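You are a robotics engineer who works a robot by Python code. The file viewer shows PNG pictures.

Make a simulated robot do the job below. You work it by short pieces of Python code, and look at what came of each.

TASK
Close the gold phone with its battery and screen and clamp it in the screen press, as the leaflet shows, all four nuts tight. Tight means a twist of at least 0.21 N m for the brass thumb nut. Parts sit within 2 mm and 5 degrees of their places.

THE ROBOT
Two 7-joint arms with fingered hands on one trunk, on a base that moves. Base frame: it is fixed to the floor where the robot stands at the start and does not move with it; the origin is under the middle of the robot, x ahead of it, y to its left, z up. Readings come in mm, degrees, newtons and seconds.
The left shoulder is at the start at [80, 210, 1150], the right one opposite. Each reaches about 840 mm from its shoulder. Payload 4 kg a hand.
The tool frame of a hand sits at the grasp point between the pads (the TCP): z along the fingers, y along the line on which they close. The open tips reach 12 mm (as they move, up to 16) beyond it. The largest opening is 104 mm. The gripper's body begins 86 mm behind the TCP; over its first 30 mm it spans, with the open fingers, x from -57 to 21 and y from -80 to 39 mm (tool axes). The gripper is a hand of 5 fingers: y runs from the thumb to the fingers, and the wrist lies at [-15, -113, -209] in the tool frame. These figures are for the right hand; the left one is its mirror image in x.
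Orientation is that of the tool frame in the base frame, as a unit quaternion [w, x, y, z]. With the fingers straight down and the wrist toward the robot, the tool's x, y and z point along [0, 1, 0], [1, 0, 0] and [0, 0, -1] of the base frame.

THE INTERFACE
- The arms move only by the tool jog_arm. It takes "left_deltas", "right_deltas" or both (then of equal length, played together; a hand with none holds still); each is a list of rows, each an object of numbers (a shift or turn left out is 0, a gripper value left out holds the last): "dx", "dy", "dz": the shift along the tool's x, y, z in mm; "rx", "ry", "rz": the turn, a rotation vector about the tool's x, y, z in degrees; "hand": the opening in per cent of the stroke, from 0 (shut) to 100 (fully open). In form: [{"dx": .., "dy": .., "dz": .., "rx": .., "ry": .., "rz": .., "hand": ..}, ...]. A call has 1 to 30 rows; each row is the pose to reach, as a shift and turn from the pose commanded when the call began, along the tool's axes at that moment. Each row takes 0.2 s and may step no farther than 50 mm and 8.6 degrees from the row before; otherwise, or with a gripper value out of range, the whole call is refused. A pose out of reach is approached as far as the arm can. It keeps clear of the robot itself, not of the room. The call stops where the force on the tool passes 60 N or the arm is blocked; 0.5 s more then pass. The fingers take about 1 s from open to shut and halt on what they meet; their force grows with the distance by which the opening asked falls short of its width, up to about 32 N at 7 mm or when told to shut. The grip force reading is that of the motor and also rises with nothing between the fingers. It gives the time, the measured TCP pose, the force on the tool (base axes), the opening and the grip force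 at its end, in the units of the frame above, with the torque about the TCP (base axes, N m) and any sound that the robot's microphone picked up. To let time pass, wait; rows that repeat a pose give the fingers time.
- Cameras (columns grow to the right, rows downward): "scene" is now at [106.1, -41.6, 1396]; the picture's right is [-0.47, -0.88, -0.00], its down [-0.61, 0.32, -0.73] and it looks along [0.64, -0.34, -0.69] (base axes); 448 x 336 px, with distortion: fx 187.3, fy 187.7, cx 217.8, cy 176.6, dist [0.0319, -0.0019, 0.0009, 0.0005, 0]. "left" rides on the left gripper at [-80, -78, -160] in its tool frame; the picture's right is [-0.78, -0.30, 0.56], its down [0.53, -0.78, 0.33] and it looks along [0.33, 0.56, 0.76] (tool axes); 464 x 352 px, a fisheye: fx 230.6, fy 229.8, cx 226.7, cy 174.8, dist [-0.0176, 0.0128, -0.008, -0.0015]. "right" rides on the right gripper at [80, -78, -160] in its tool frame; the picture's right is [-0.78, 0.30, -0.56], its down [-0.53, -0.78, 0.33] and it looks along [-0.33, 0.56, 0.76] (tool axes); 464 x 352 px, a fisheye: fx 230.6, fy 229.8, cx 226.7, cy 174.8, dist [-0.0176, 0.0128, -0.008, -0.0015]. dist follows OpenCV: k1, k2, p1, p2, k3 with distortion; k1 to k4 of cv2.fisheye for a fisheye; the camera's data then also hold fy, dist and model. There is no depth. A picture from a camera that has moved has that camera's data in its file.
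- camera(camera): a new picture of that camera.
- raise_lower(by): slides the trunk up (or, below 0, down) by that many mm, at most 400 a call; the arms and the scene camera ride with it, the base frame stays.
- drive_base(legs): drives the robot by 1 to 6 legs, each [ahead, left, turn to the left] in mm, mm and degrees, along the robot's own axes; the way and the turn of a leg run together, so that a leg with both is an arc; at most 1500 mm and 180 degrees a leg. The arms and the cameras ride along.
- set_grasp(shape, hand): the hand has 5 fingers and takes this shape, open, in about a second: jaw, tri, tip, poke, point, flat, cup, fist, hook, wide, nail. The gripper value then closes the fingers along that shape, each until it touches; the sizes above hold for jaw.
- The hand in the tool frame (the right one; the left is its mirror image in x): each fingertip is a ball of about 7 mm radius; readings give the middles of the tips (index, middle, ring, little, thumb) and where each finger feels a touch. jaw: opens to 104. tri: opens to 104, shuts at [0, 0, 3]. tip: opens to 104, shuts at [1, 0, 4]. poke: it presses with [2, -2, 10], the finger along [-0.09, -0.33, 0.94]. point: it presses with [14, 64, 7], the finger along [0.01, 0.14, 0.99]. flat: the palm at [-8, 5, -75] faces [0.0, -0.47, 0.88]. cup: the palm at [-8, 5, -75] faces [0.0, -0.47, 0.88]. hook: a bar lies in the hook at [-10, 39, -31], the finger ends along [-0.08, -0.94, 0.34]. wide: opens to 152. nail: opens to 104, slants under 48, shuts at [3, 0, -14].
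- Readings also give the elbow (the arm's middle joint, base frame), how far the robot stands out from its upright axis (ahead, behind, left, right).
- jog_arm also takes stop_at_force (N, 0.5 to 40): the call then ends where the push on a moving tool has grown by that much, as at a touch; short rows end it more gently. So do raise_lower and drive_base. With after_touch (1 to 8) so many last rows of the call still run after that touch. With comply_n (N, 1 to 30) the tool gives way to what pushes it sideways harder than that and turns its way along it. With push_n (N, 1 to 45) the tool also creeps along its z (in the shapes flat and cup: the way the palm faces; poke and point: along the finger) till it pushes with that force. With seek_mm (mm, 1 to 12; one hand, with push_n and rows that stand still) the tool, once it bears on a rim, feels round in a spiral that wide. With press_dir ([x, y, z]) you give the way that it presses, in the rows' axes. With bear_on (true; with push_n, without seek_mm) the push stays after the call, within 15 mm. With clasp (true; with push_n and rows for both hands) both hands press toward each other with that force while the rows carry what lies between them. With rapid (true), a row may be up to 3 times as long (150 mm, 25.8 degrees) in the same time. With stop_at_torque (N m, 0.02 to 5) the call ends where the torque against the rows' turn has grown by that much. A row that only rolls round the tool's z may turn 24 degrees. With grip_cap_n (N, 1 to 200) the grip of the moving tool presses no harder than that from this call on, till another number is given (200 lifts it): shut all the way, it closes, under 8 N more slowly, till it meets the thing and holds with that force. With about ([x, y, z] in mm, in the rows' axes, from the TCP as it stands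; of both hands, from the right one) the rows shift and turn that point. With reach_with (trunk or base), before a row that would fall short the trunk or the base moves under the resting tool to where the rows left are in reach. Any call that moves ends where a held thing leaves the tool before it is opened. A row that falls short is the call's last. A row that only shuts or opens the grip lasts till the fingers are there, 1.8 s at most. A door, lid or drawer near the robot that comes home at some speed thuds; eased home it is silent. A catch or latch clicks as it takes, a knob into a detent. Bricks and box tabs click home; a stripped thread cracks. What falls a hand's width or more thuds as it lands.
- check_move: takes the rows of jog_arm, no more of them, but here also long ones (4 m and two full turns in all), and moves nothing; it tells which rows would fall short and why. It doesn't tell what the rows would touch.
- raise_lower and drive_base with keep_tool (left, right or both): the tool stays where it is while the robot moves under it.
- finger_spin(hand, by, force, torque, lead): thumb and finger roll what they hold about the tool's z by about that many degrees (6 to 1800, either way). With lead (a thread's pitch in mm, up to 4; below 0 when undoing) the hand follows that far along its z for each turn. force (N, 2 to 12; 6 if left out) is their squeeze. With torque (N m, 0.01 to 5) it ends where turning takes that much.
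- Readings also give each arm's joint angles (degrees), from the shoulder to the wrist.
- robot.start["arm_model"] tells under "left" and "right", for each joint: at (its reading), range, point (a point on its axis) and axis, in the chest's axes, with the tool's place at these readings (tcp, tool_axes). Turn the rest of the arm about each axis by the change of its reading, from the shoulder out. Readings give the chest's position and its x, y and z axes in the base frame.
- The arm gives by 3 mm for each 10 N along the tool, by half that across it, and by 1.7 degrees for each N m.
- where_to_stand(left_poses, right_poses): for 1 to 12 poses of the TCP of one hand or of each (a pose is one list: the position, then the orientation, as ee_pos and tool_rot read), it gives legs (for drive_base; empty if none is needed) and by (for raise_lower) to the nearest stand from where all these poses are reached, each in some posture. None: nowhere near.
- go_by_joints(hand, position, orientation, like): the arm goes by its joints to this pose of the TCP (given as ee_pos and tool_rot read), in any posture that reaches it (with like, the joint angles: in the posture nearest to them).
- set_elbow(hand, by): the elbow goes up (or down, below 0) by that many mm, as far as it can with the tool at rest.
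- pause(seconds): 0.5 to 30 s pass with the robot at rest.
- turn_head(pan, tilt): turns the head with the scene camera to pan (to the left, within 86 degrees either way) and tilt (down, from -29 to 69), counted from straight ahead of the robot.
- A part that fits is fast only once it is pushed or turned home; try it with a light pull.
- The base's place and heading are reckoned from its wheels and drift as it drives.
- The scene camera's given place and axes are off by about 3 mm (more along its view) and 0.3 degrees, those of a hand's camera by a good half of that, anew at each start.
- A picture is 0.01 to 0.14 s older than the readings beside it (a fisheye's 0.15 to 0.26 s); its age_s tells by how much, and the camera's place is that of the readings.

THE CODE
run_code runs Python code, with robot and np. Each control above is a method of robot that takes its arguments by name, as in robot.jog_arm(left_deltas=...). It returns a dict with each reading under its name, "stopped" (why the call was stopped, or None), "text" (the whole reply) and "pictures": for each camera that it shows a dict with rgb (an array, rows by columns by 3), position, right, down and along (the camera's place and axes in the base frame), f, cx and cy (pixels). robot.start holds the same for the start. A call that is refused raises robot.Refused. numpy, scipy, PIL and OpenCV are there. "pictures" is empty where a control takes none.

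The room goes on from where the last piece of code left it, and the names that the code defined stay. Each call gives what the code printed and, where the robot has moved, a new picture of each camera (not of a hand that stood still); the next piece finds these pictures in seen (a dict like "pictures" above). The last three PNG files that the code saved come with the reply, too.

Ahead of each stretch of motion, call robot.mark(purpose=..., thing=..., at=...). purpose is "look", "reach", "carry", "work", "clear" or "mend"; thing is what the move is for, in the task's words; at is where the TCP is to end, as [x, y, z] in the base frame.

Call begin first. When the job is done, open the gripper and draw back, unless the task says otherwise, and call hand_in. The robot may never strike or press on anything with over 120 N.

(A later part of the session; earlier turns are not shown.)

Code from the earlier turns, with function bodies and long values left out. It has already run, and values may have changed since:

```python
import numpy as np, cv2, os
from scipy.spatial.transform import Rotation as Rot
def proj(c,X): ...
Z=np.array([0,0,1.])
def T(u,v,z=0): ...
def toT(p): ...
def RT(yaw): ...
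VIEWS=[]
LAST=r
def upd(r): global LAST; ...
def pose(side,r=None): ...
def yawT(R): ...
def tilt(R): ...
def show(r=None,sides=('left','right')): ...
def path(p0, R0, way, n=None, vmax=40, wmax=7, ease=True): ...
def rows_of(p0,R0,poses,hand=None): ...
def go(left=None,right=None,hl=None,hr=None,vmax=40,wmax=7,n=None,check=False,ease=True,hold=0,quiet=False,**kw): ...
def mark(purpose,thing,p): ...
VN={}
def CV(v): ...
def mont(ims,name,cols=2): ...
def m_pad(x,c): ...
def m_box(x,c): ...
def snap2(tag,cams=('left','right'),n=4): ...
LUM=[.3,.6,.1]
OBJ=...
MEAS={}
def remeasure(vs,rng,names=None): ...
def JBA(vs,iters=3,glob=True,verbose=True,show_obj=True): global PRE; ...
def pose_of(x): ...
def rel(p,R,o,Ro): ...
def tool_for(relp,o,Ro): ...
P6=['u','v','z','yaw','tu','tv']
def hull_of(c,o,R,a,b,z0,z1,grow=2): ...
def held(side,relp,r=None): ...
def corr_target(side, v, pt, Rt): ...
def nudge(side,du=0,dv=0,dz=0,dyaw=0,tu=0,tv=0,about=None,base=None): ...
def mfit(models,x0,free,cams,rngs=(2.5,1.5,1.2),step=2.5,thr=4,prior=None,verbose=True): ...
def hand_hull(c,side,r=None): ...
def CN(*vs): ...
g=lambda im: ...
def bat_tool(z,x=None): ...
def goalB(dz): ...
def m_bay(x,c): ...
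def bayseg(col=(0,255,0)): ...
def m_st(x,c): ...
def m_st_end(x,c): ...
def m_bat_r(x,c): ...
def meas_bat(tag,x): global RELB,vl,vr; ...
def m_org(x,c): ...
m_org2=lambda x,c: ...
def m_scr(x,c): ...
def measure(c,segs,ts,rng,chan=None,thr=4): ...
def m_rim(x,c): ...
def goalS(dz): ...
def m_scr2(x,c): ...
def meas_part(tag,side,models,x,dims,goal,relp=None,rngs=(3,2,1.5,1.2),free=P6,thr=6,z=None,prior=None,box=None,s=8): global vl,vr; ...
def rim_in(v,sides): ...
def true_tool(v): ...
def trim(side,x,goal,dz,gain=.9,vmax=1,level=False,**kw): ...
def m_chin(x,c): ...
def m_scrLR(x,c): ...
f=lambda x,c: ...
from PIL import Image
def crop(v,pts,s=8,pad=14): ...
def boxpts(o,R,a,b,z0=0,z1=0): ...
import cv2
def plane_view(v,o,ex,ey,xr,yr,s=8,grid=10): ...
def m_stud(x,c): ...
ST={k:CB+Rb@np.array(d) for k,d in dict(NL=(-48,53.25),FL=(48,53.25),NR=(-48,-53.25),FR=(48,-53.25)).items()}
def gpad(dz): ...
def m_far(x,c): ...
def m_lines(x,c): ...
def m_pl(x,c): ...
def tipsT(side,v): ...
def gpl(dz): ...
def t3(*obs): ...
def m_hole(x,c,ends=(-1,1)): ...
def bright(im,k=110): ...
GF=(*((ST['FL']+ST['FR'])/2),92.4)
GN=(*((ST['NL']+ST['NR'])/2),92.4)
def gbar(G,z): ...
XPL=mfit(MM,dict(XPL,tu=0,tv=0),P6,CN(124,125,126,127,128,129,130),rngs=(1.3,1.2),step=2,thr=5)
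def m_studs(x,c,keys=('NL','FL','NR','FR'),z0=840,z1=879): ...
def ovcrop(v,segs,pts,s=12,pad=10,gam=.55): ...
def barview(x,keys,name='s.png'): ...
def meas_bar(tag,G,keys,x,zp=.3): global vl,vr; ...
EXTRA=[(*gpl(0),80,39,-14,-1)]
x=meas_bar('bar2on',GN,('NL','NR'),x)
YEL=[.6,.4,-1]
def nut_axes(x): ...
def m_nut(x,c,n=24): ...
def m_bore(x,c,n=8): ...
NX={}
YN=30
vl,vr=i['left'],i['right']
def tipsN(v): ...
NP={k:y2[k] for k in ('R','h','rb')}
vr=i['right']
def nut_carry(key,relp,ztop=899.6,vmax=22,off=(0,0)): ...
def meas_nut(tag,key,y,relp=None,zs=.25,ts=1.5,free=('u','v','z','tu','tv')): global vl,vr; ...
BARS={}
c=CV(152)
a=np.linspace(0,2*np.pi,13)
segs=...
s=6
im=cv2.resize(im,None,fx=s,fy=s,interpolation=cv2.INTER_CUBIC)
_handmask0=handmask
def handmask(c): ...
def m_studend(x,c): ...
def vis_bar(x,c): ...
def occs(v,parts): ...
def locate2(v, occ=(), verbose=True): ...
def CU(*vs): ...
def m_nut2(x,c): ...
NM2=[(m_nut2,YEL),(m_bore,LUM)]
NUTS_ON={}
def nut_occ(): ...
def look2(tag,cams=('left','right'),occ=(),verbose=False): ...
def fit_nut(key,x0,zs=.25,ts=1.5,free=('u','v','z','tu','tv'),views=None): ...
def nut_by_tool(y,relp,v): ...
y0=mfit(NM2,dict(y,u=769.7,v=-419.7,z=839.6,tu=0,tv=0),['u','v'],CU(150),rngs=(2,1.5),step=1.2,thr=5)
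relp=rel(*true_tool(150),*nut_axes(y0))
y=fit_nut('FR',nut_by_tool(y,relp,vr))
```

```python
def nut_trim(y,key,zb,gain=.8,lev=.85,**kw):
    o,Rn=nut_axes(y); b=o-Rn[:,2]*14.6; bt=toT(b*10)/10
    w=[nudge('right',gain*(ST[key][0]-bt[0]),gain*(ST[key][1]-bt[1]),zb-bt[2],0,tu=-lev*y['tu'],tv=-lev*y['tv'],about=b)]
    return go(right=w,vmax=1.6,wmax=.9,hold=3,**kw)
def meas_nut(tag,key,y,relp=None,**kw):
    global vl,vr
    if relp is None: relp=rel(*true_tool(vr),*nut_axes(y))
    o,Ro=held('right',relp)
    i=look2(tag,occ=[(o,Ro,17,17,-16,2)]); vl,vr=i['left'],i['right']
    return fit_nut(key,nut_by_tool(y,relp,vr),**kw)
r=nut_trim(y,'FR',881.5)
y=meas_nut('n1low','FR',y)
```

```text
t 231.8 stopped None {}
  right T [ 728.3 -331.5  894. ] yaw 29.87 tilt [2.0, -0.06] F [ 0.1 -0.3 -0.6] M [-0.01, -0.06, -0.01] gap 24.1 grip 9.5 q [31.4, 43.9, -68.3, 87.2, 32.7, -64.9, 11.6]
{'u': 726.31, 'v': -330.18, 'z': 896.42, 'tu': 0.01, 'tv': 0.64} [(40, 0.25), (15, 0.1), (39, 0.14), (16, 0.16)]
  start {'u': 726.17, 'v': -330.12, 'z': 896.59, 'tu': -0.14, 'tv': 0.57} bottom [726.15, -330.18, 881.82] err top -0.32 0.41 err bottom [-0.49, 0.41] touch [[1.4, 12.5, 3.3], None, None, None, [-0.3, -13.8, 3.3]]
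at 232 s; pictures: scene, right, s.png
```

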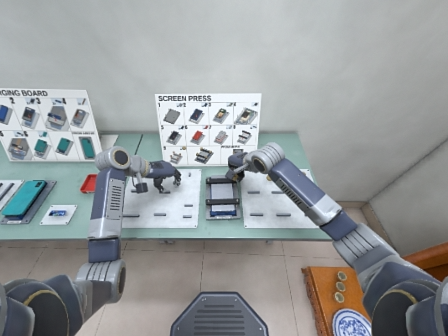

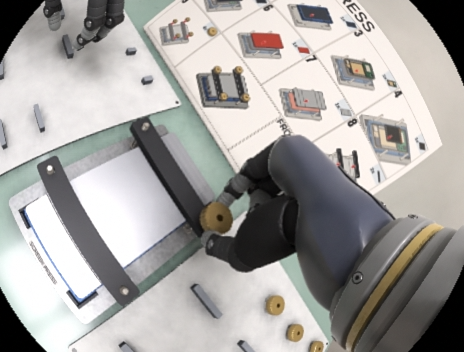

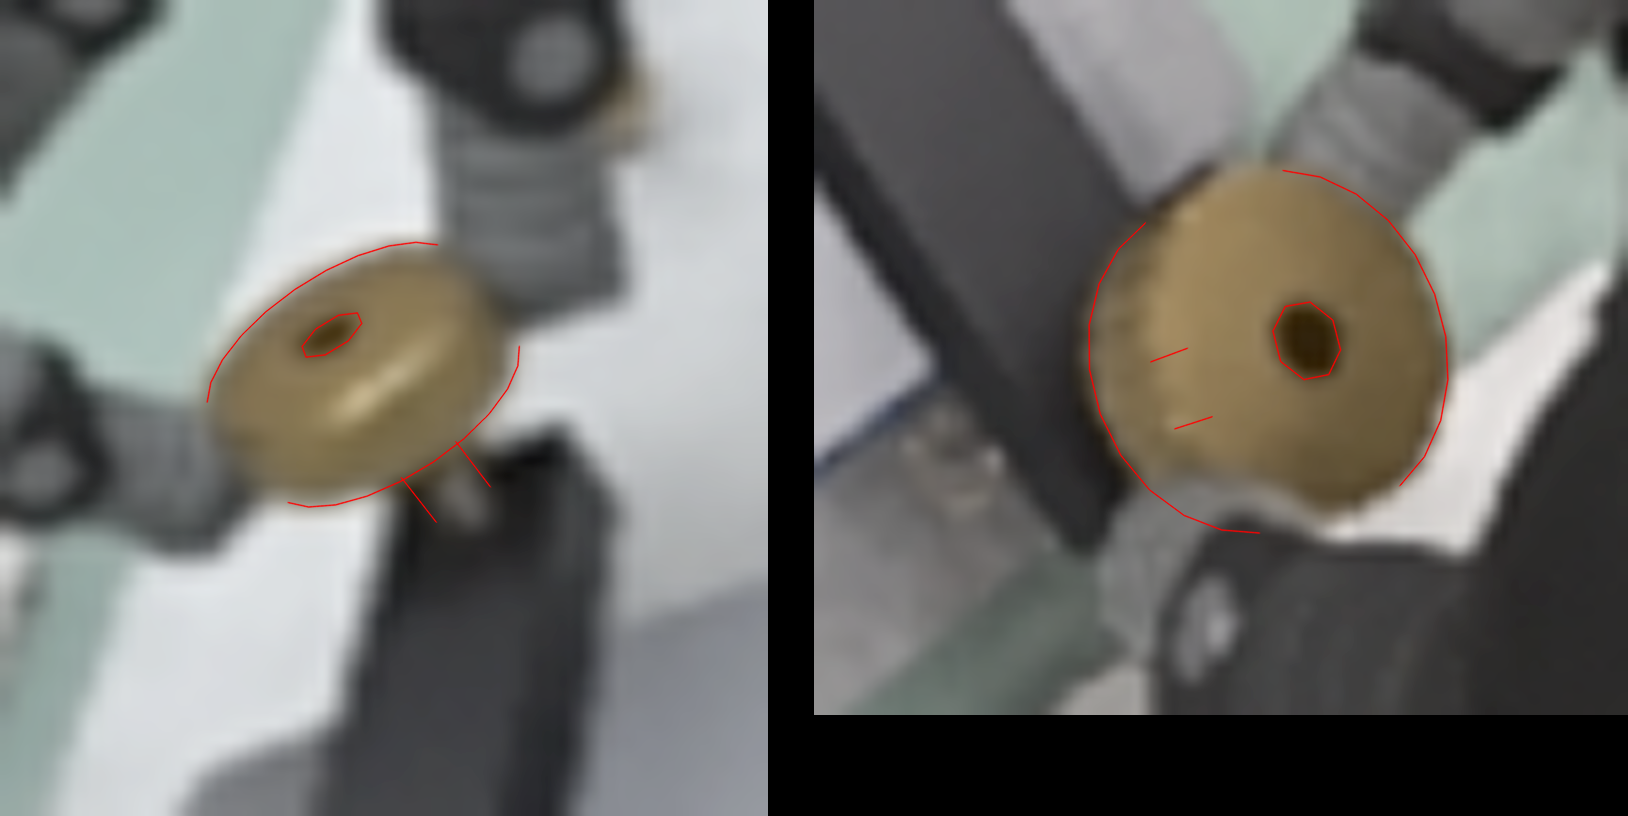

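```python
p,R=pose('right')
q=nudge('right',.45,-.35,-1.2)
r=upd(robot.jog_arm(right_deltas=rows_of(p,R,[q]*7,None),push_n=3)); show(r,('right',)); print(r['text'][:600])
y=meas_nut('n1on','FR',y,zs=.5)
```

```text
t 233.5 stopped None {}
  right T [ 728.9 -330.6  889.6] yaw 29.87 tilt [2.0, -0.06] F [-2.3  0.   3.6] M [0.0, 0.01, 0.02] gap 24.1 grip 10.4 q [31.3, 43.5, -68.4, 86.3, 32.6, -63.9, 11.2]
time_s: 233.5
left_ee_pos: [661.0, -193.1, 884.1]
left_tool_rot: [0.003, 0.975, 0.222, 0.004]
left_force: [-0.2, 0.0, 0.3]
left_mean force: [0.22, -0.1, 0.16]
left_wrist_torque: [-0.02, 0.04, 0.01]
left_finger_gap: 32.2
left_grasp_force: 0.2
left_shape: tri
left_fingertips: [[-9.2, 23.1, 3.4], [9.1, 22.3, 4.3], [24.5, -6.6, -56.0], [37.3, -8.7, -61.6], [-0.1, -23.9, 3.0]]
left_joint angles: [29.1, 27.5, -23.9, 86.0, 42.5, -88.9, -52.8]
left_elbow: [349.4, -50.6, 966.5]
right_ee_pos: [663.2, -448.1, 889.6]
right_tool_rot: [0.016, 0.572, 0.82, 0.007]
right_force: [-2.3, 0.4, 3.6]
right_mean forc
{'u': 726.72, 'v': -330.72, 'z': 891.42, 'tu': 0.88, 'tv': 1.31} [(40, 0.14), (10, 0.18), (39, 0.09), (16, 0.13)]
  start {'u': 726.91, 'v': -330.8, 'z': 891.24, 'tu': 0.01, 'tv': 0.64} bottom [726.39, -330.5, 876.83] err top 0.09 -0.13 err bottom [-0.25, 0.1] touch [[0.5, 11.5, 3.1], None, None, None, [-0.1, -15.4, 3.5]]
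at 233 s; pictures: scene, right, s.png
```

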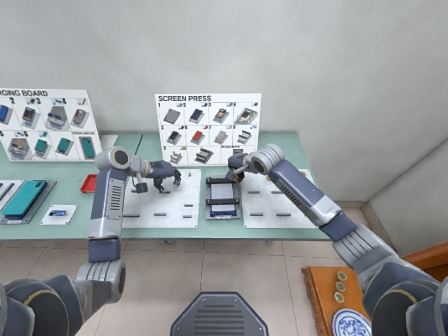

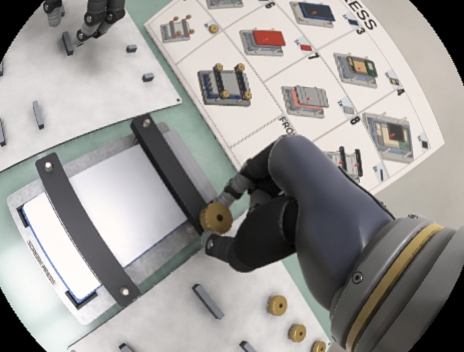

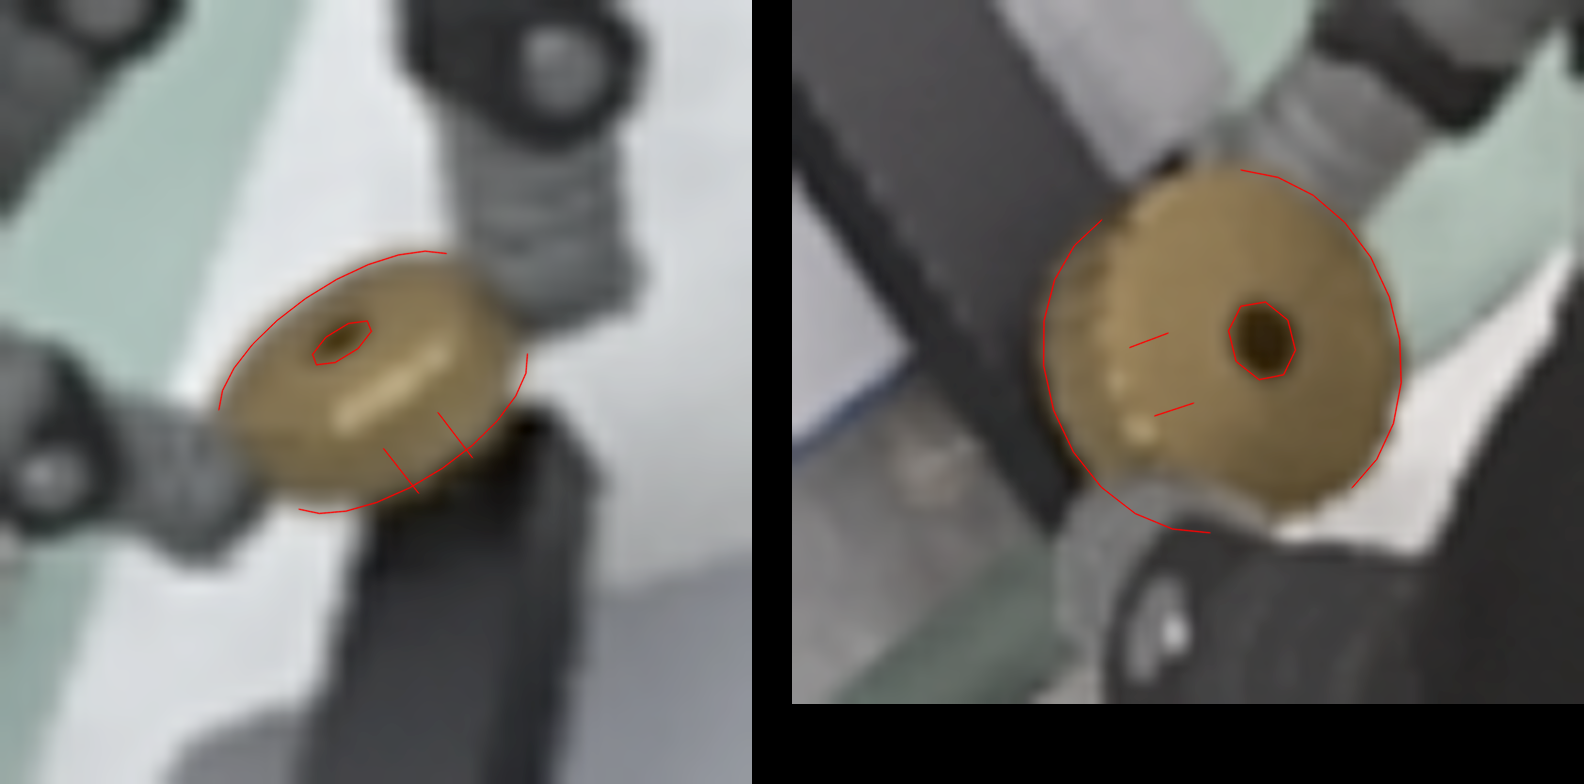

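```python
mark('work','brass thumb nut',T(*ST['FR'],887))
r=upd(robot.finger_spin(hand='right',by=1440,lead=1.0,torque=0.06)); show(r,('right',))
print([l for l in r['text'].split('\n') if not l.startswith(('left_','chest'))])
i=look2('n1spun',occ=[(T(*ST['FR'],890),np.eye(3),17,17,-16,2)]); vl,vr=i['left'],i['right']
y=fit_nut('FR',dict(y,z=889,tu=0,tv=0),zs=2); tipsN(vr)
```

```text
t 283.1 stopped the twist at the wrist rose to the torque asked for {}
  right T [ 729.3 -330.7  885.8] yaw 29.87 tilt [2.0, -0.06] F [-0.4  0.2  0.3] M [-0.02, -0.01, 0.0] gap 32.2 grip 0.1 q [31.4, 43.0, -68.6, 86.0, 32.3, -63.4, 10.9]
['time_s: 283.1', 'right_ee_pos: [663.5, -448.3, 885.8]', 'right_tool_rot: [0.016, 0.572, 0.82, 0.007]', 'right_force: [-0.4, 0.3, 0.3]', 'right_wrist_torque: [-0.02, -0.01, 0.0]', 'right_finger_gap: 32.2', 'right_grasp_force: 0.1', 'right_shape: tip', 'right_fingertips: [[-0.1, 20.9, 4.0], [-7.7, -3.7, -51.7], [-25.1, -5.9, -59.6], [-37.2, -6.8, -65.4], [1.1, -24.8, 2.9]]', 'right_joint angles: [31.4, 43.0, -68.6, 86.0, 32.3, -63.4, 10.9]', 'right_elbow: [309.1, -658.5, 1018.5]', 'trunk travel left (down, up): [-617.0, 223.0]', 'robot x, y, heading: [123.5, -289.2, -9.7]', 'stands out: [606.0, 270.0, 339.0, 405.0]', 'head pan, tilt: [0.1, 51.9]', 'fingers rolled: 1089.0', 'strokes: 25', 'stopped: the twist at the wrist rose to the torque asked for']
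{'u': 726.65, 'v': -330.81, 'z': 887.4, 'tu': 0.6, 'tv': 0.94} [(40, 0.16), (16, 0.18), (45, 0.15), (16, 0.11)]
  start {'u': 726.72, 'v': -330.72, 'z': 889.0, 'tu': 0.0, 'tv': 0.0} bottom [726.41, -330.65, 872.8] err top 0.01 -0.21 err bottom [-0.23, -0.06] touch None
  tool [ 728.6 -330.5  884.8] tips [array([ 747. , -320.3,  881.4]), array([ 706.7, -341.9,  881.1])] mid [ 726.8 -331.1  881.3] None
at 283 s; pictures: scene, right, s.png
```

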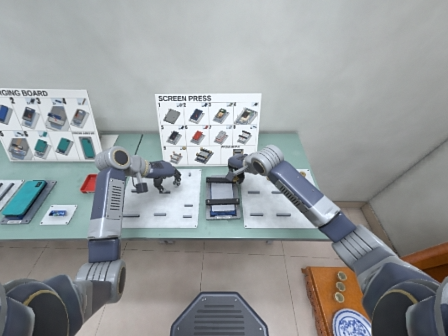

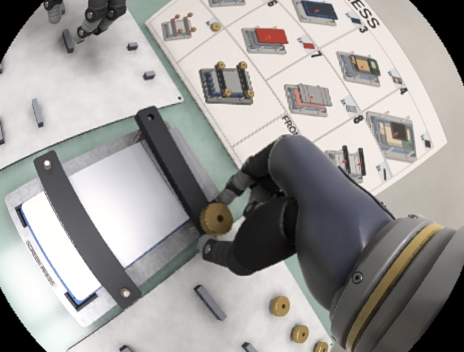

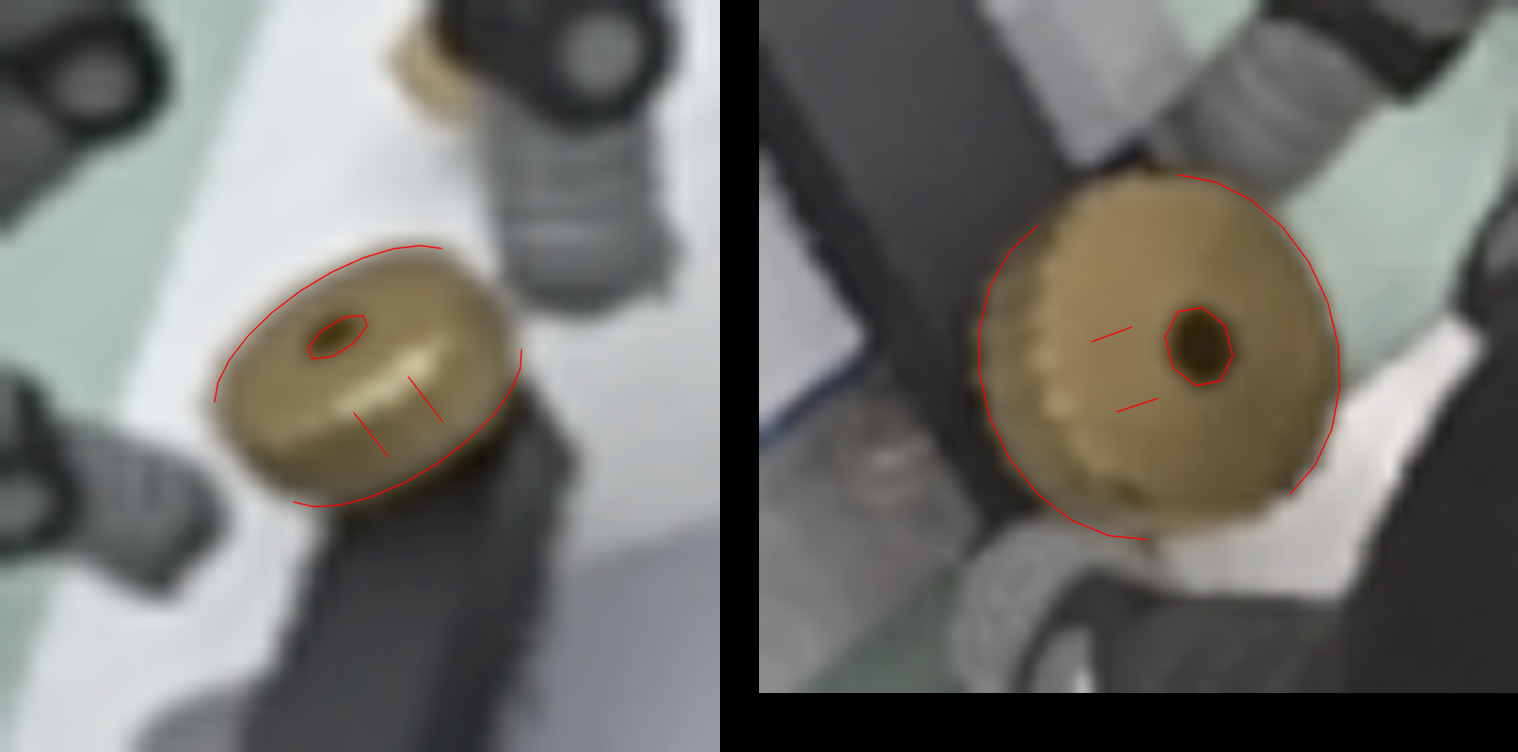

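```python
ims=[]
for v in (vl,vr):
    c=CV(v); ims.append(ovcrop(v,m_box(BARS['barF'],c)+m_studs(0,c,('FL',),874,880),boxpts(*pose_of(BARS['barF']),66,20,-12,10),8,gam=.6))
mont(ims,'s.png')
xb=dict(BARS['barF']); xb.update(z=877.5,tu=3.5)
BMH=[(m_box,LUM),(lambda x,c:m_hole(x,c,(1,)),LUM)]
xb=mfit(BMH,xb,P6,CN(vl,vr),rngs=(3,2,1.5,1.2),step=1.5,thr=5,prior=dict(v=(-277.6,.3)))
mont([ovcrop(v,m_box(xb,CV(v))+m_hole(xb,0)+m_pad(XPL,0),boxpts(*pose_of(BARS['barF']),66,20,-12,10),8,gam=.6) for v in (vl,vr)],'s2.png')
```

```text
{'u': 724.23, 'v': -278.16, 'z': 878.81, 'yaw': 92.22, 'tu': 3.97, 'tv': -6.2} [(77, 0.17), (20, 0.26), (171, 0.11), (17, 0.61)]
at 283 s; pictures: s.png, s2.png
```

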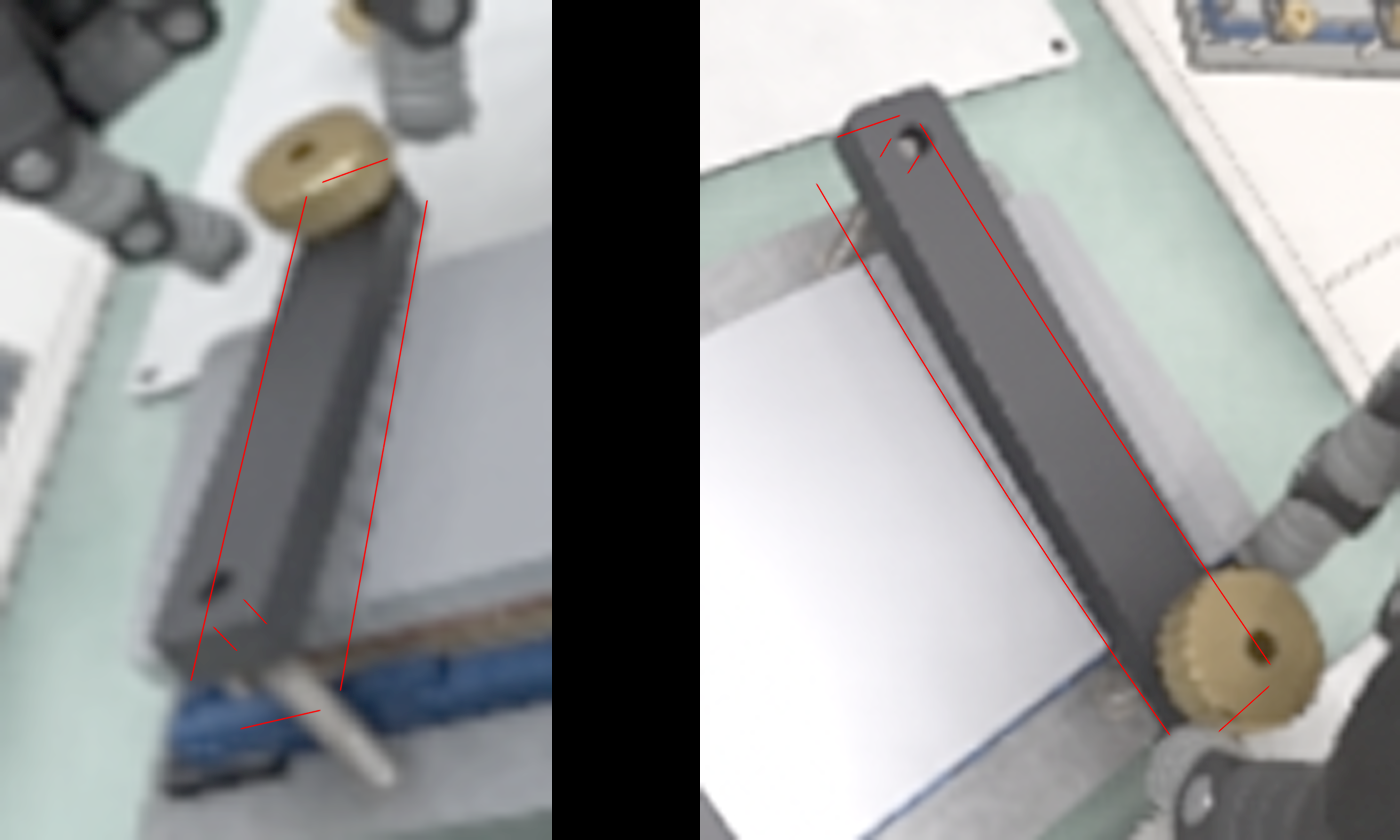

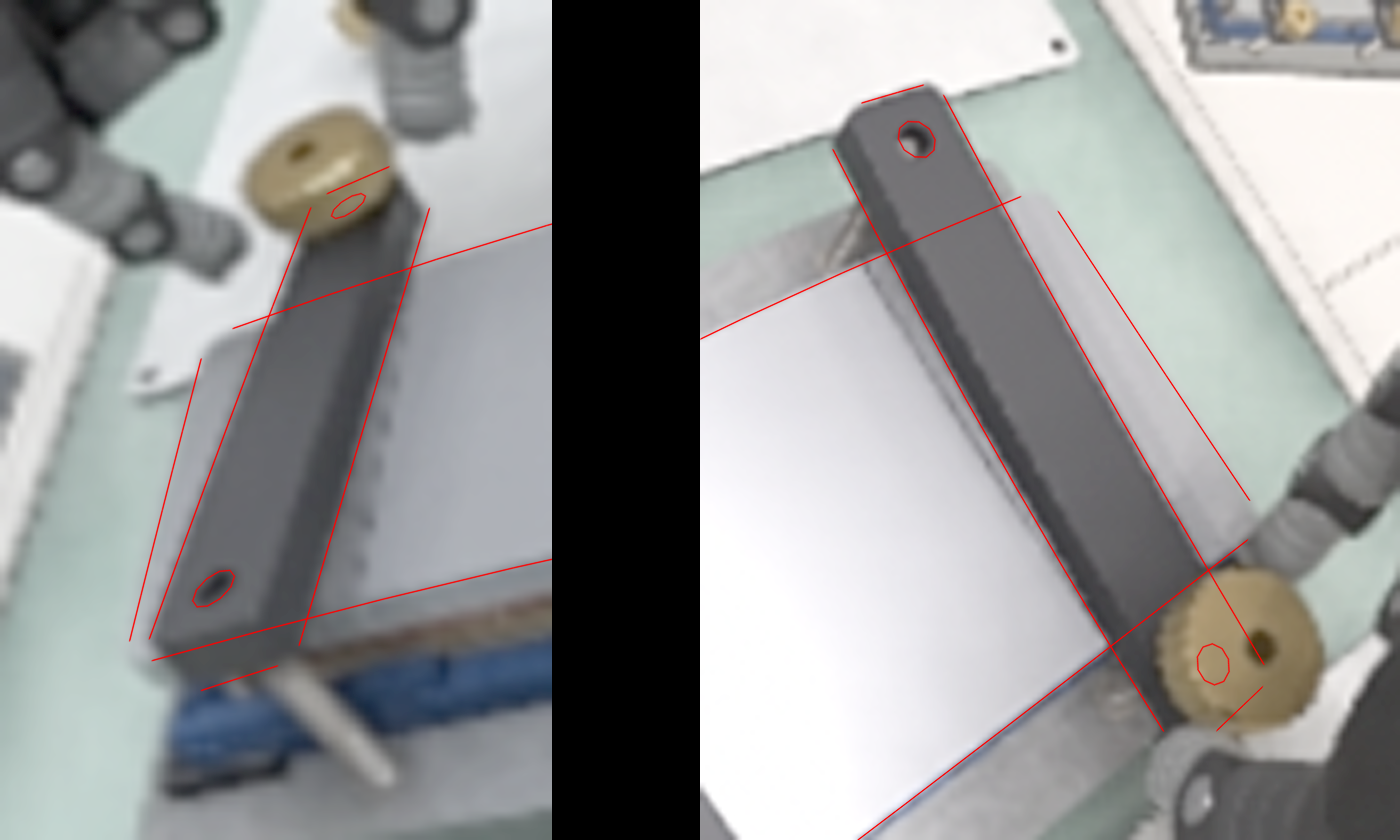

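```python
mark('mend','brass thumb nut',T(*ST['FR'],887))
r=upd(robot.finger_spin(hand='right',by=-300,lead=-1.25)); show(r,('right',))
print([l for l in r['text'].split('\n') if l.startswith(('fingers','strokes','stopped','sound','heard'))])
OBJ['barF']['skip']=set(range(len(VIEWS)-2,len(VIEWS)+2))
i=look2('n1back',occ=[(T(*ST['FR'],890),np.eye(3),17,17,-16,2)]); vl,vr=i['left'],i['right']
y=fit_nut('FR',dict(y,z=888.5,tu=0,tv=0),zs=2); tipsN(vr)
xb=dict(BARS['barF']); 
xb=mfit([(m_box,LUM)],xb,['u','z','yaw','tv'],CN(vl,vr),rngs=(4,3,2,1.5,1.2),step=1.5,thr=5)
mont([ovcrop(v,m_box(xb,CV(v))+m_hole(xb,0)+m_pad(XPL,0),boxpts(*pose_of(BARS['barF']),66,20,-12,10),8,gam=.6) for v in (vl,vr)],'s2.png')
```

```text
t 328.2 stopped None {}
  right T [ 726.5 -331.   887.1] yaw -30.05 tilt [2.4, -0.84] F [-0.2  0.1  0.7] M [0.0, 0.01, -0.01] gap 32.7 grip 0.1 q [-0.8, 35.3, -42.3, 80.4, -13.9, -92.9, 68.3]
['fingers rolled: -300.0', 'strokes: 5']
{'u': 726.0, 'v': -331.14, 'z': 888.46, 'tu': 3.58, 'tv': -1.33} [(26, 0.27), (16, 0.24), (44, 0.18), (16, 0.19)]
  start {'u': 726.65, 'v': -330.81, 'z': 888.5, 'tu': 0.0, 'tv': 0.0} bottom [726.34, -330.23, 873.89] err top -0.64 -0.55 err bottom [-0.3, 0.36] touch None
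  tool [ 726.1 -330.3  888.2] tips [array([ 747.5, -341.1,  885.1]), array([ 704.7, -318.3,  883.9])] mid [ 726.1 -329.7  884.5] None
{'u': 722.66, 'v': -277.75, 'z': 875.55, 'yaw': 92.64, 'tu': 0.0, 'tv': -0.47} [(73, 0.16), (151, 0.19)]
at 328 s; pictures: scene, right, s.png, s2.png
```

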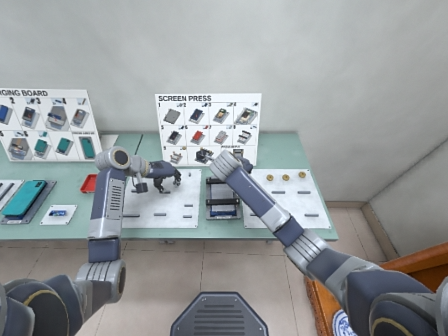

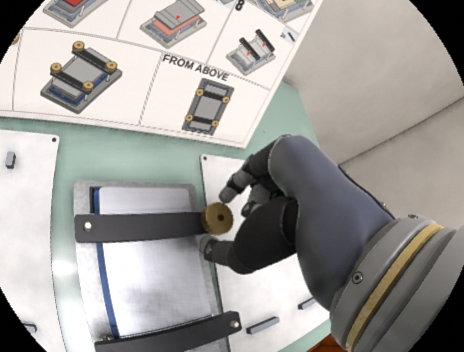

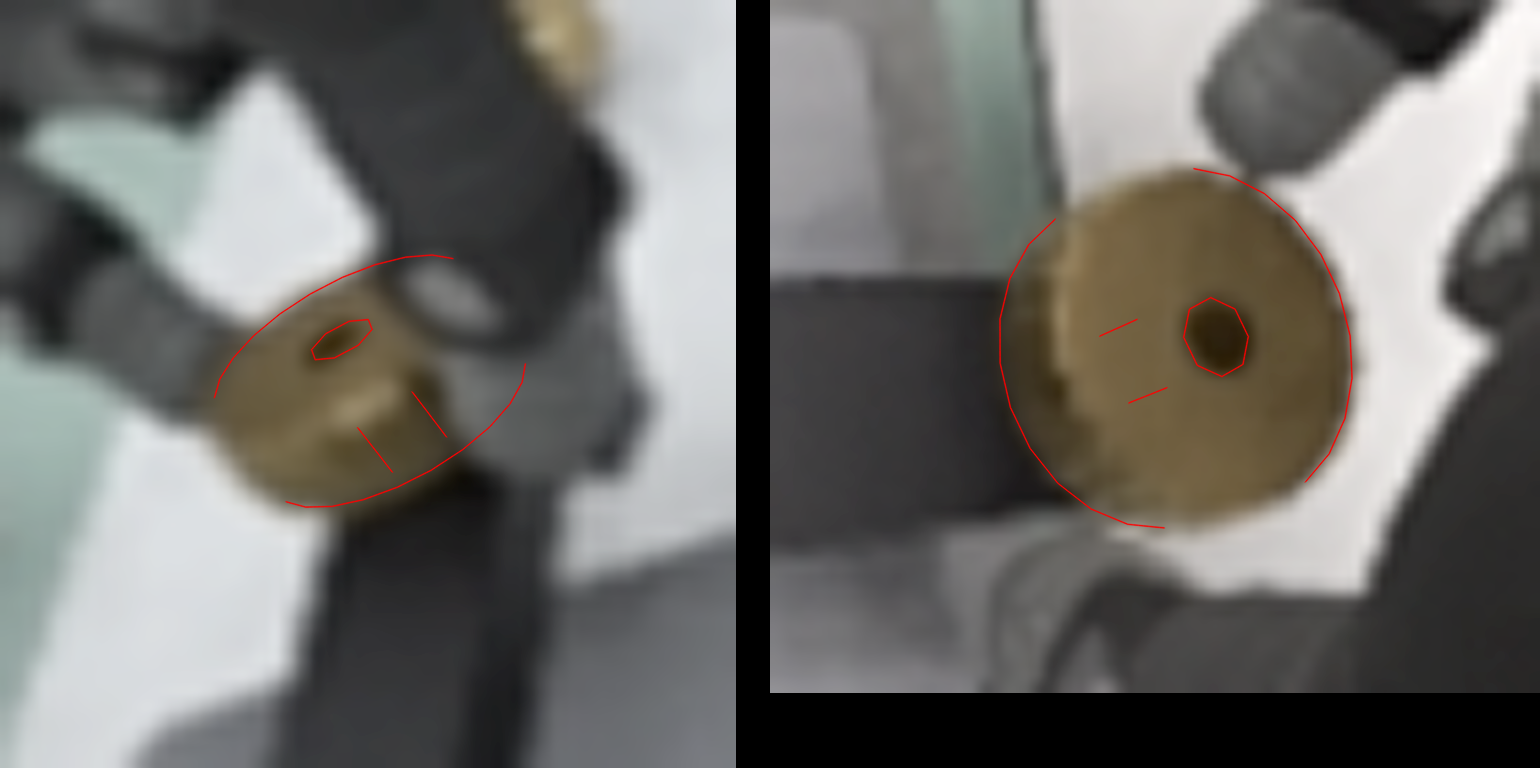

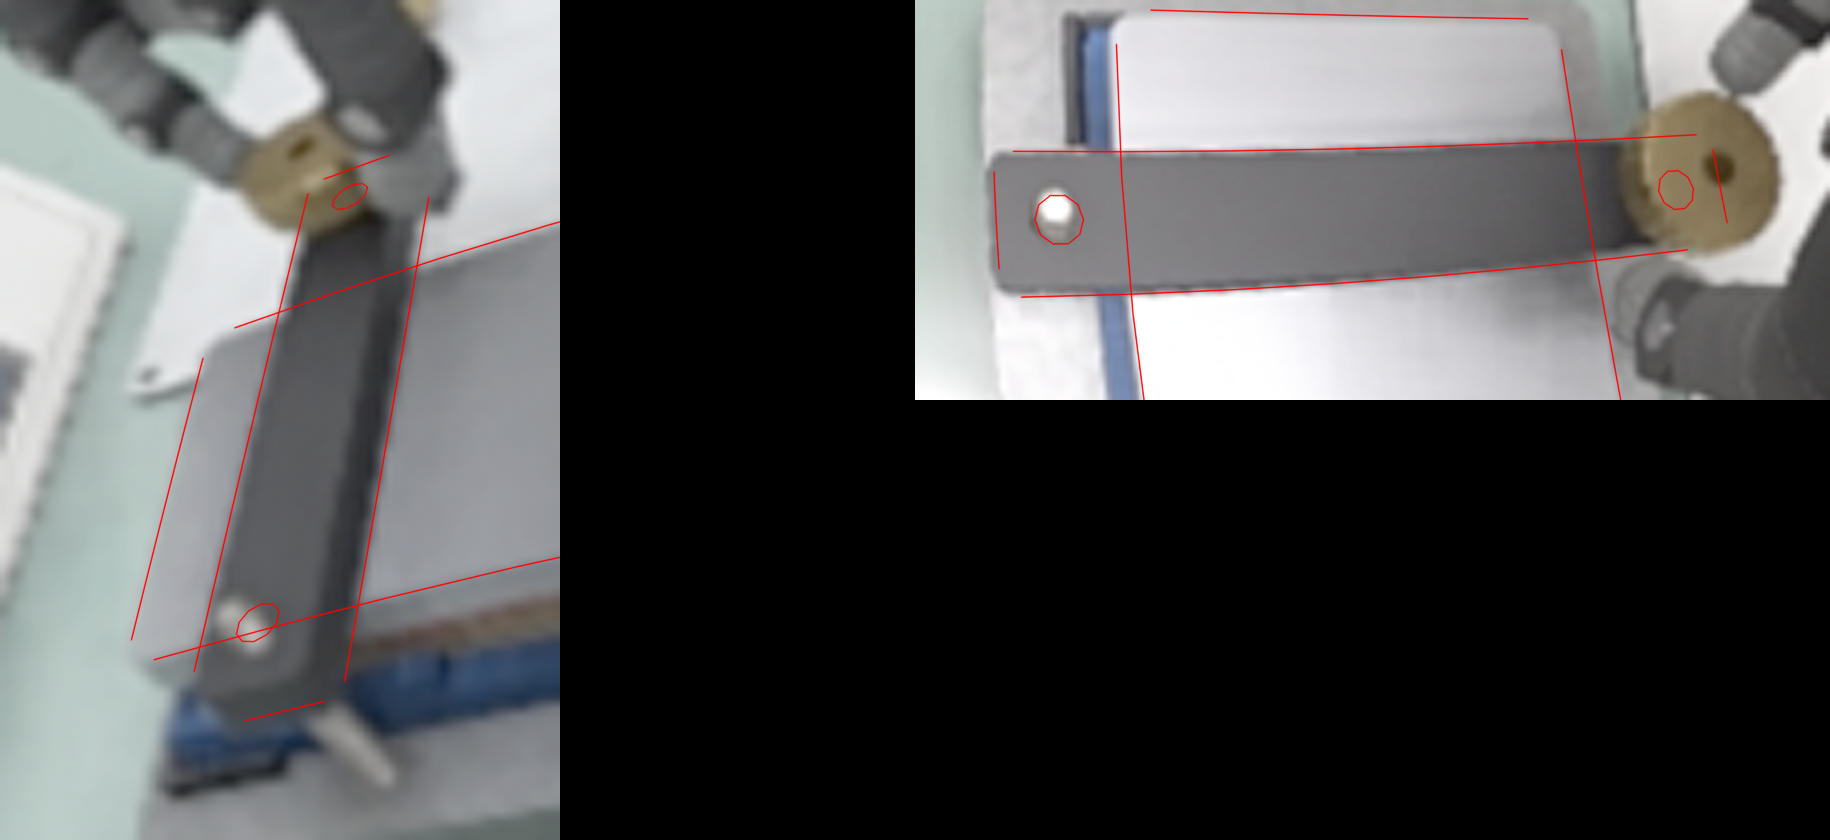

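```python
NUTS_ON['FR']=888.5
OBJ['studs']['x']['keys']=('NL','FL','NR')
def to_nut(k):
    global vl,vr
    n=NX[k]; p,R=pose('right')
    a=T(n['u'],n['v'],0)-p; a[2]=0; L=np.linalg.norm(a); a/=L
    Rg=RT(YN); mid=Rot.from_matrix(R.T@Rg).as_rotvec()
    Ri=lambda f:R@Rot.from_rotvec(mid*f).as_matrix()
    w=[(p+Z*16,R),(p+a*25+Z*24,Ri(.12)),(T(n['u'],n['v'],900)-a*45,Ri(.8)),(T(n['u'],n['v'],878)-a*4,Rg),(T(n['u'],n['v'],862),Rg)]
    ps=path(p,R,w,None,28,7.5,True); print([(np.round(toT(a[0])).tolist(),round(yawT(a[1]))) for a in ps])
    rows=rows_of(p,R,ps+[ps[-1]]*2,None)
    for row in rows: row['hand']=37
    mark('reach','brass thumb nut',T(n['u'],n['v'],839))
    r=upd(robot.jog_arm(right_deltas=rows)); show(r,('right',))
    i=look2(k+'hover'); vl,vr=i['left'],i['right']; tipsN(vr)
    y=mfit(NM2,dict(n,**NP),['u','v'],CU(vr),rngs=(3,2,1.5),step=1.2,thr=5)
    return y
y=to_nut('n2')
c=CV(vl); P=boxpts(*pose_of(BARS['barF']),66,20,-12,18)
mont([ovcrop(v,m_box(BARS['barF'],CV(v)),P,8,gam=.6) for v in (147,vl)],'s.png')
```

```text
[([726.0, -331.0, 896.0], -30), ([730.0, -343.0, 907.0], -26), ([735.0, -362.0, 910.0], -20), ([738.0, -376.0, 908.0], -13), ([742.0, -391.0, 907.0], -6), ([746.0, -405.0, 905.0], 1), ([750.0, -419.0, 903.0], 8), ([753.0, -434.0, 901.0], 14), ([758.0, -452.0, 894.0], 21), ([764.0, -473.0, 882.0], 28), ([766.0, -483.0, 869.0], 30), ([767.0, -485.0, 862.0], 30)]
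t 331.4 stopped None {}
  right T [ 767.5 -484.4  862.3] yaw 30.17 tilt [-0.1, 0.05] F [ 0.2 -0.1  0. ] M [0.0, -0.01, -0.01] gap 35.9 grip 0.1 q [34.1, 37.0, -39.1, 72.4, 39.4, -68.5, -27.6]
  tool [ 766.7 -484.7  861.9] tips [array([ 788.9, -471.4,  858.4]), array([ 742.3, -497.7,  859. ])] mid [ 765.6 -484.6  858.7] None
{'u': 767.04, 'v': -485.46, 'z': 839.6, 'tu': 0.0, 'tv': 0.0} [(47, 0.13), (16, 0.05)]
at 331 s; pictures: scene, right, s.png
```

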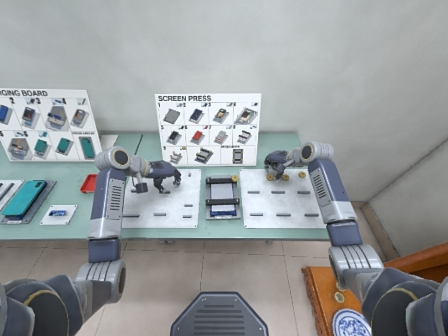

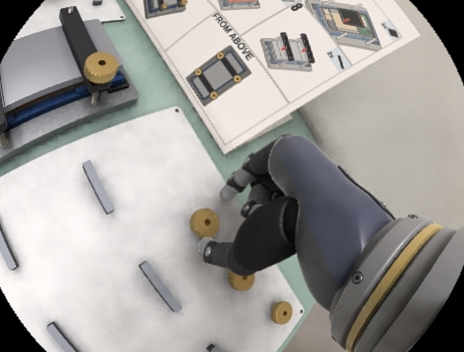

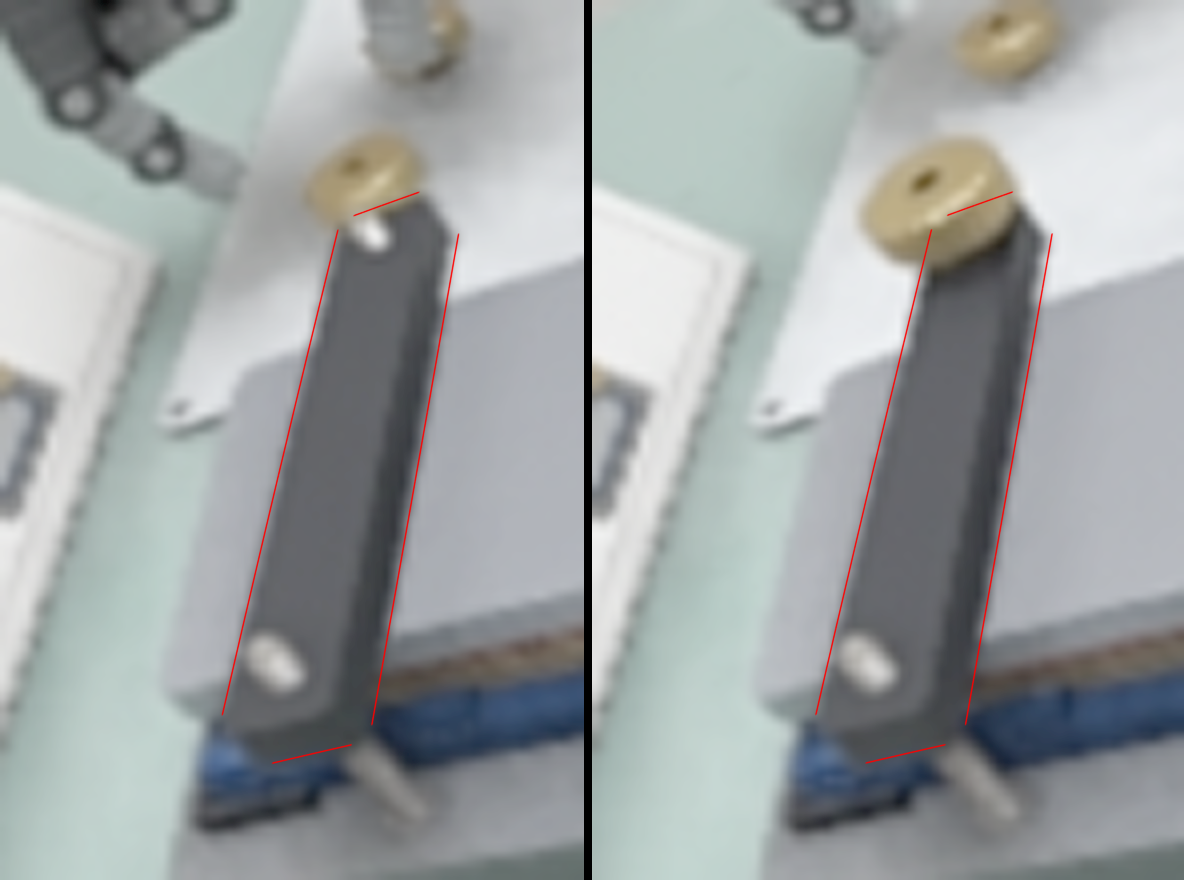

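```python
def take_nut(k,y):
    global vr
    pt,Rt=corr_target('right',vr,T(y['u']+.3,y['v']+.2,838.5),RT(YN))
    r=go(right=[(pt+T(0,0,10),Rt),(pt,Rt)],vmax=7,hold=1,stop_at_force=6)
    assert r['stopped'] is None
    i=look2(k+'down',cams=('right',)); vr=i['right']; tipsN(vr)
    y=mfit(NM2,y,['u','v'],CU(vr),rngs=(2,1.5),step=1.2,thr=5)
    p,R=true_tool(vr); d=R.T@(T(y['u'],y['v'],838.5)-p)+[0,.5,0]; print('  offset in tool',np.round(d,2))
    assert np.linalg.norm(d)<3.5
    d=dict(dx=float(d[0]),dy=float(d[1]),dz=float(d[2])) if np.linalg.norm(d)>1 else {}
    r=upd(robot.jog_arm(right_deltas=[{'hand':31,**d},{'hand':24,**d},{'hand':5,**d}],grip_cap_n=10)); show(r,('right',)); print(r['right_fingertips'],r.get('right_touch'))
    i=look2(k+'grip',cams=('right',)); vr=i['right']
    y=mfit(NM2,y,['u','v','tu','tv'],CU(vr),rngs=(2,1.5),step=1.2,thr=5,prior=dict(tu=(0,5),tv=(0,5)))
    relp=rel(*true_tool(vr),*nut_axes(y)); print(relp[0])
    Image.fromarray(ovcrop(vr,m_nut(y,CV(vr))+m_bore(y,0),[T(y['u'],y['v'],835)],s=8,pad=38,gam=.8)).save('s.png')
    return y,relp
y,relp=take_nut('n2',y)
```

```text
t 333.0 stopped None {}
  right T [ 766.5 -484.6  839.2] yaw 30.17 tilt [-0.1, 0.05] F [ 0.4 -0.6 -0.3] M [0.0, 0.0, 0.0] gap 35.9 grip 0.1 q [33.8, 35.7, -39.1, 69.5, 39.4, -65.3, -29.8]
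  tool [ 767.2 -485.7  839.3] tips [array([ 789.4, -472.4,  835.8]), array([ 742.8, -498.7,  836.4])] mid [ 766.1 -485.5  836.1] None
{'u': 766.97, 'v': -485.42, 'z': 839.6, 'tu': 0.0, 'tv': 0.0} [(47, 0.13), (16, 0.19)]
  offset in tool [0.3 0.5 0.8]
t 334.5 stopped None {}
  right T [ 767.6 -484.6  837.8] yaw 30.17 tilt [0.15, 0.06] F [ 0.4 -0.2  0.2] M [0.0, -0.02, 0.01] gap 24.1 grip 9.8 q [33.7, 35.5, -39.1, 69.5, 39.3, -64.7, -29.9]
[[-0.7, 17.7, 3.7], [-8.1, -4.3, -54.4], [-24.5, -7.2, -62.0], [-36.0, -6.5, -68.5], [1.2, -19.2, 2.8]] [[0.4, 13.3, 3.8], None, None, None, [-0.7, -13.8, 3.6]]
{'u': 768.44, 'v': -484.5, 'z': 839.6, 'tu': -1.17, 'tv': 3.0} [(36, 0.14), (16, 0.13)]
[ 0.2  0.4 -1.2]
at 335 s; pictures: scene, right, s.png
```

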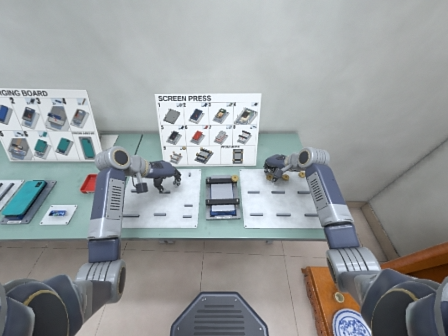

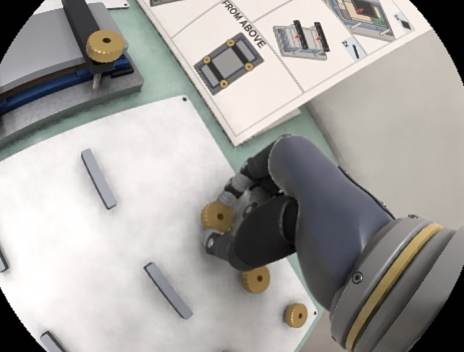

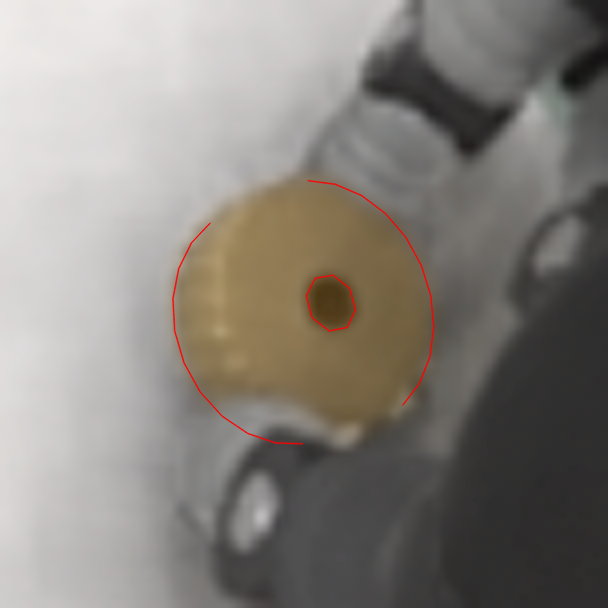

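```python
def nut_carry(key,relp,ztop=899.3,vmax=26,zt=914,off=(0,0),lev=.7):
    p,R=pose('right'); Rn=R@relp[1]; rv=Rot.from_matrix(nut_axes(dict(u=0,v=0,z=0))[1]@Rn.T).as_rotvec()
    Rt=Rot.from_rotvec(rv*lev).as_matrix()@Rn
    t2=tool_for(relp,T(ST[key][0]+off[0],ST[key][1]+off[1],ztop),Rt)
    e=t2[0]-p; e[2]=0; L=np.linalg.norm(e); e/=L
    a=p+e*min(70,.4*L); a[2]=zt-2; b=t2[0]-e*min(35,.3*L); b[2]=zt
    w=[(p+Z*18,R),(a,R),(b,t2[1]),(t2[0]+Z*5,t2[1]),t2]
    ps=[(p+Z*z,R) for z in (1.5,5)]+path(p+Z*5,R,w,None,vmax,7,True)
    print(np.round([toT(a[0]) for a in ps],0).tolist(),tilt(t2[1]))
    mark('carry','brass thumb nut',T(*ST[key],890))
    r=upd(robot.jog_arm(right_deltas=rows_of(p,R,ps+[ps[-1]]*3,None))); show(r,('right',)); return r
r=nut_carry('FL',relp)
OBJ['studs']['x']['keys']=('NL','NR')
y=meas_nut('n2over','FL',y,relp)
```

```text
[[768.0, -485.0, 839.0], [768.0, -485.0, 843.0], [768.0, -485.0, 852.0], [765.0, -473.0, 866.0], [762.0, -453.0, 881.0], [759.0, -434.0, 897.0], [755.0, -415.0, 912.0], [751.0, -390.0, 912.0], [747.0, -366.0, 913.0], [742.0, -341.0, 913.0], [738.0, -316.0, 913.0], [734.0, -292.0, 914.0], [729.0, -267.0, 914.0], [725.0, -243.0, 909.0], [722.0, -227.0, 904.0], [722.0, -225.0, 898.0]] [2.3 0.8]
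t 338.5 stopped None {}
  right T [ 723.1 -222.8  898.8] yaw 30.02 tilt [2.59, 0.93] F [ 0.2  0.  -1. ] M [0.0, -0.02, 0.0] gap 23.1 grip 10.3 q [4.0, 38.7, -47.1, 80.5, 17.9, -68.6, 15.4]
{'u': 722.48, 'v': -222.84, 'z': 899.86, 'tu': 0.18, 'tv': -1.17} [(40, 0.19), (16, 0.33), (39, 0.1), (16, 0.22)]
  start {'u': 723.05, 'v': -222.98, 'z': 900.01, 'tu': -0.17, 'tv': 0.8} bottom [722.78, -222.8, 885.26] err top 0.3 1.35 err bottom [0.6, 1.39] touch [[0.2, 14.0, 3.8], None, None, None, [1.0, -13.3, 3.3]]
at 339 s; pictures: scene, right, s.png
```

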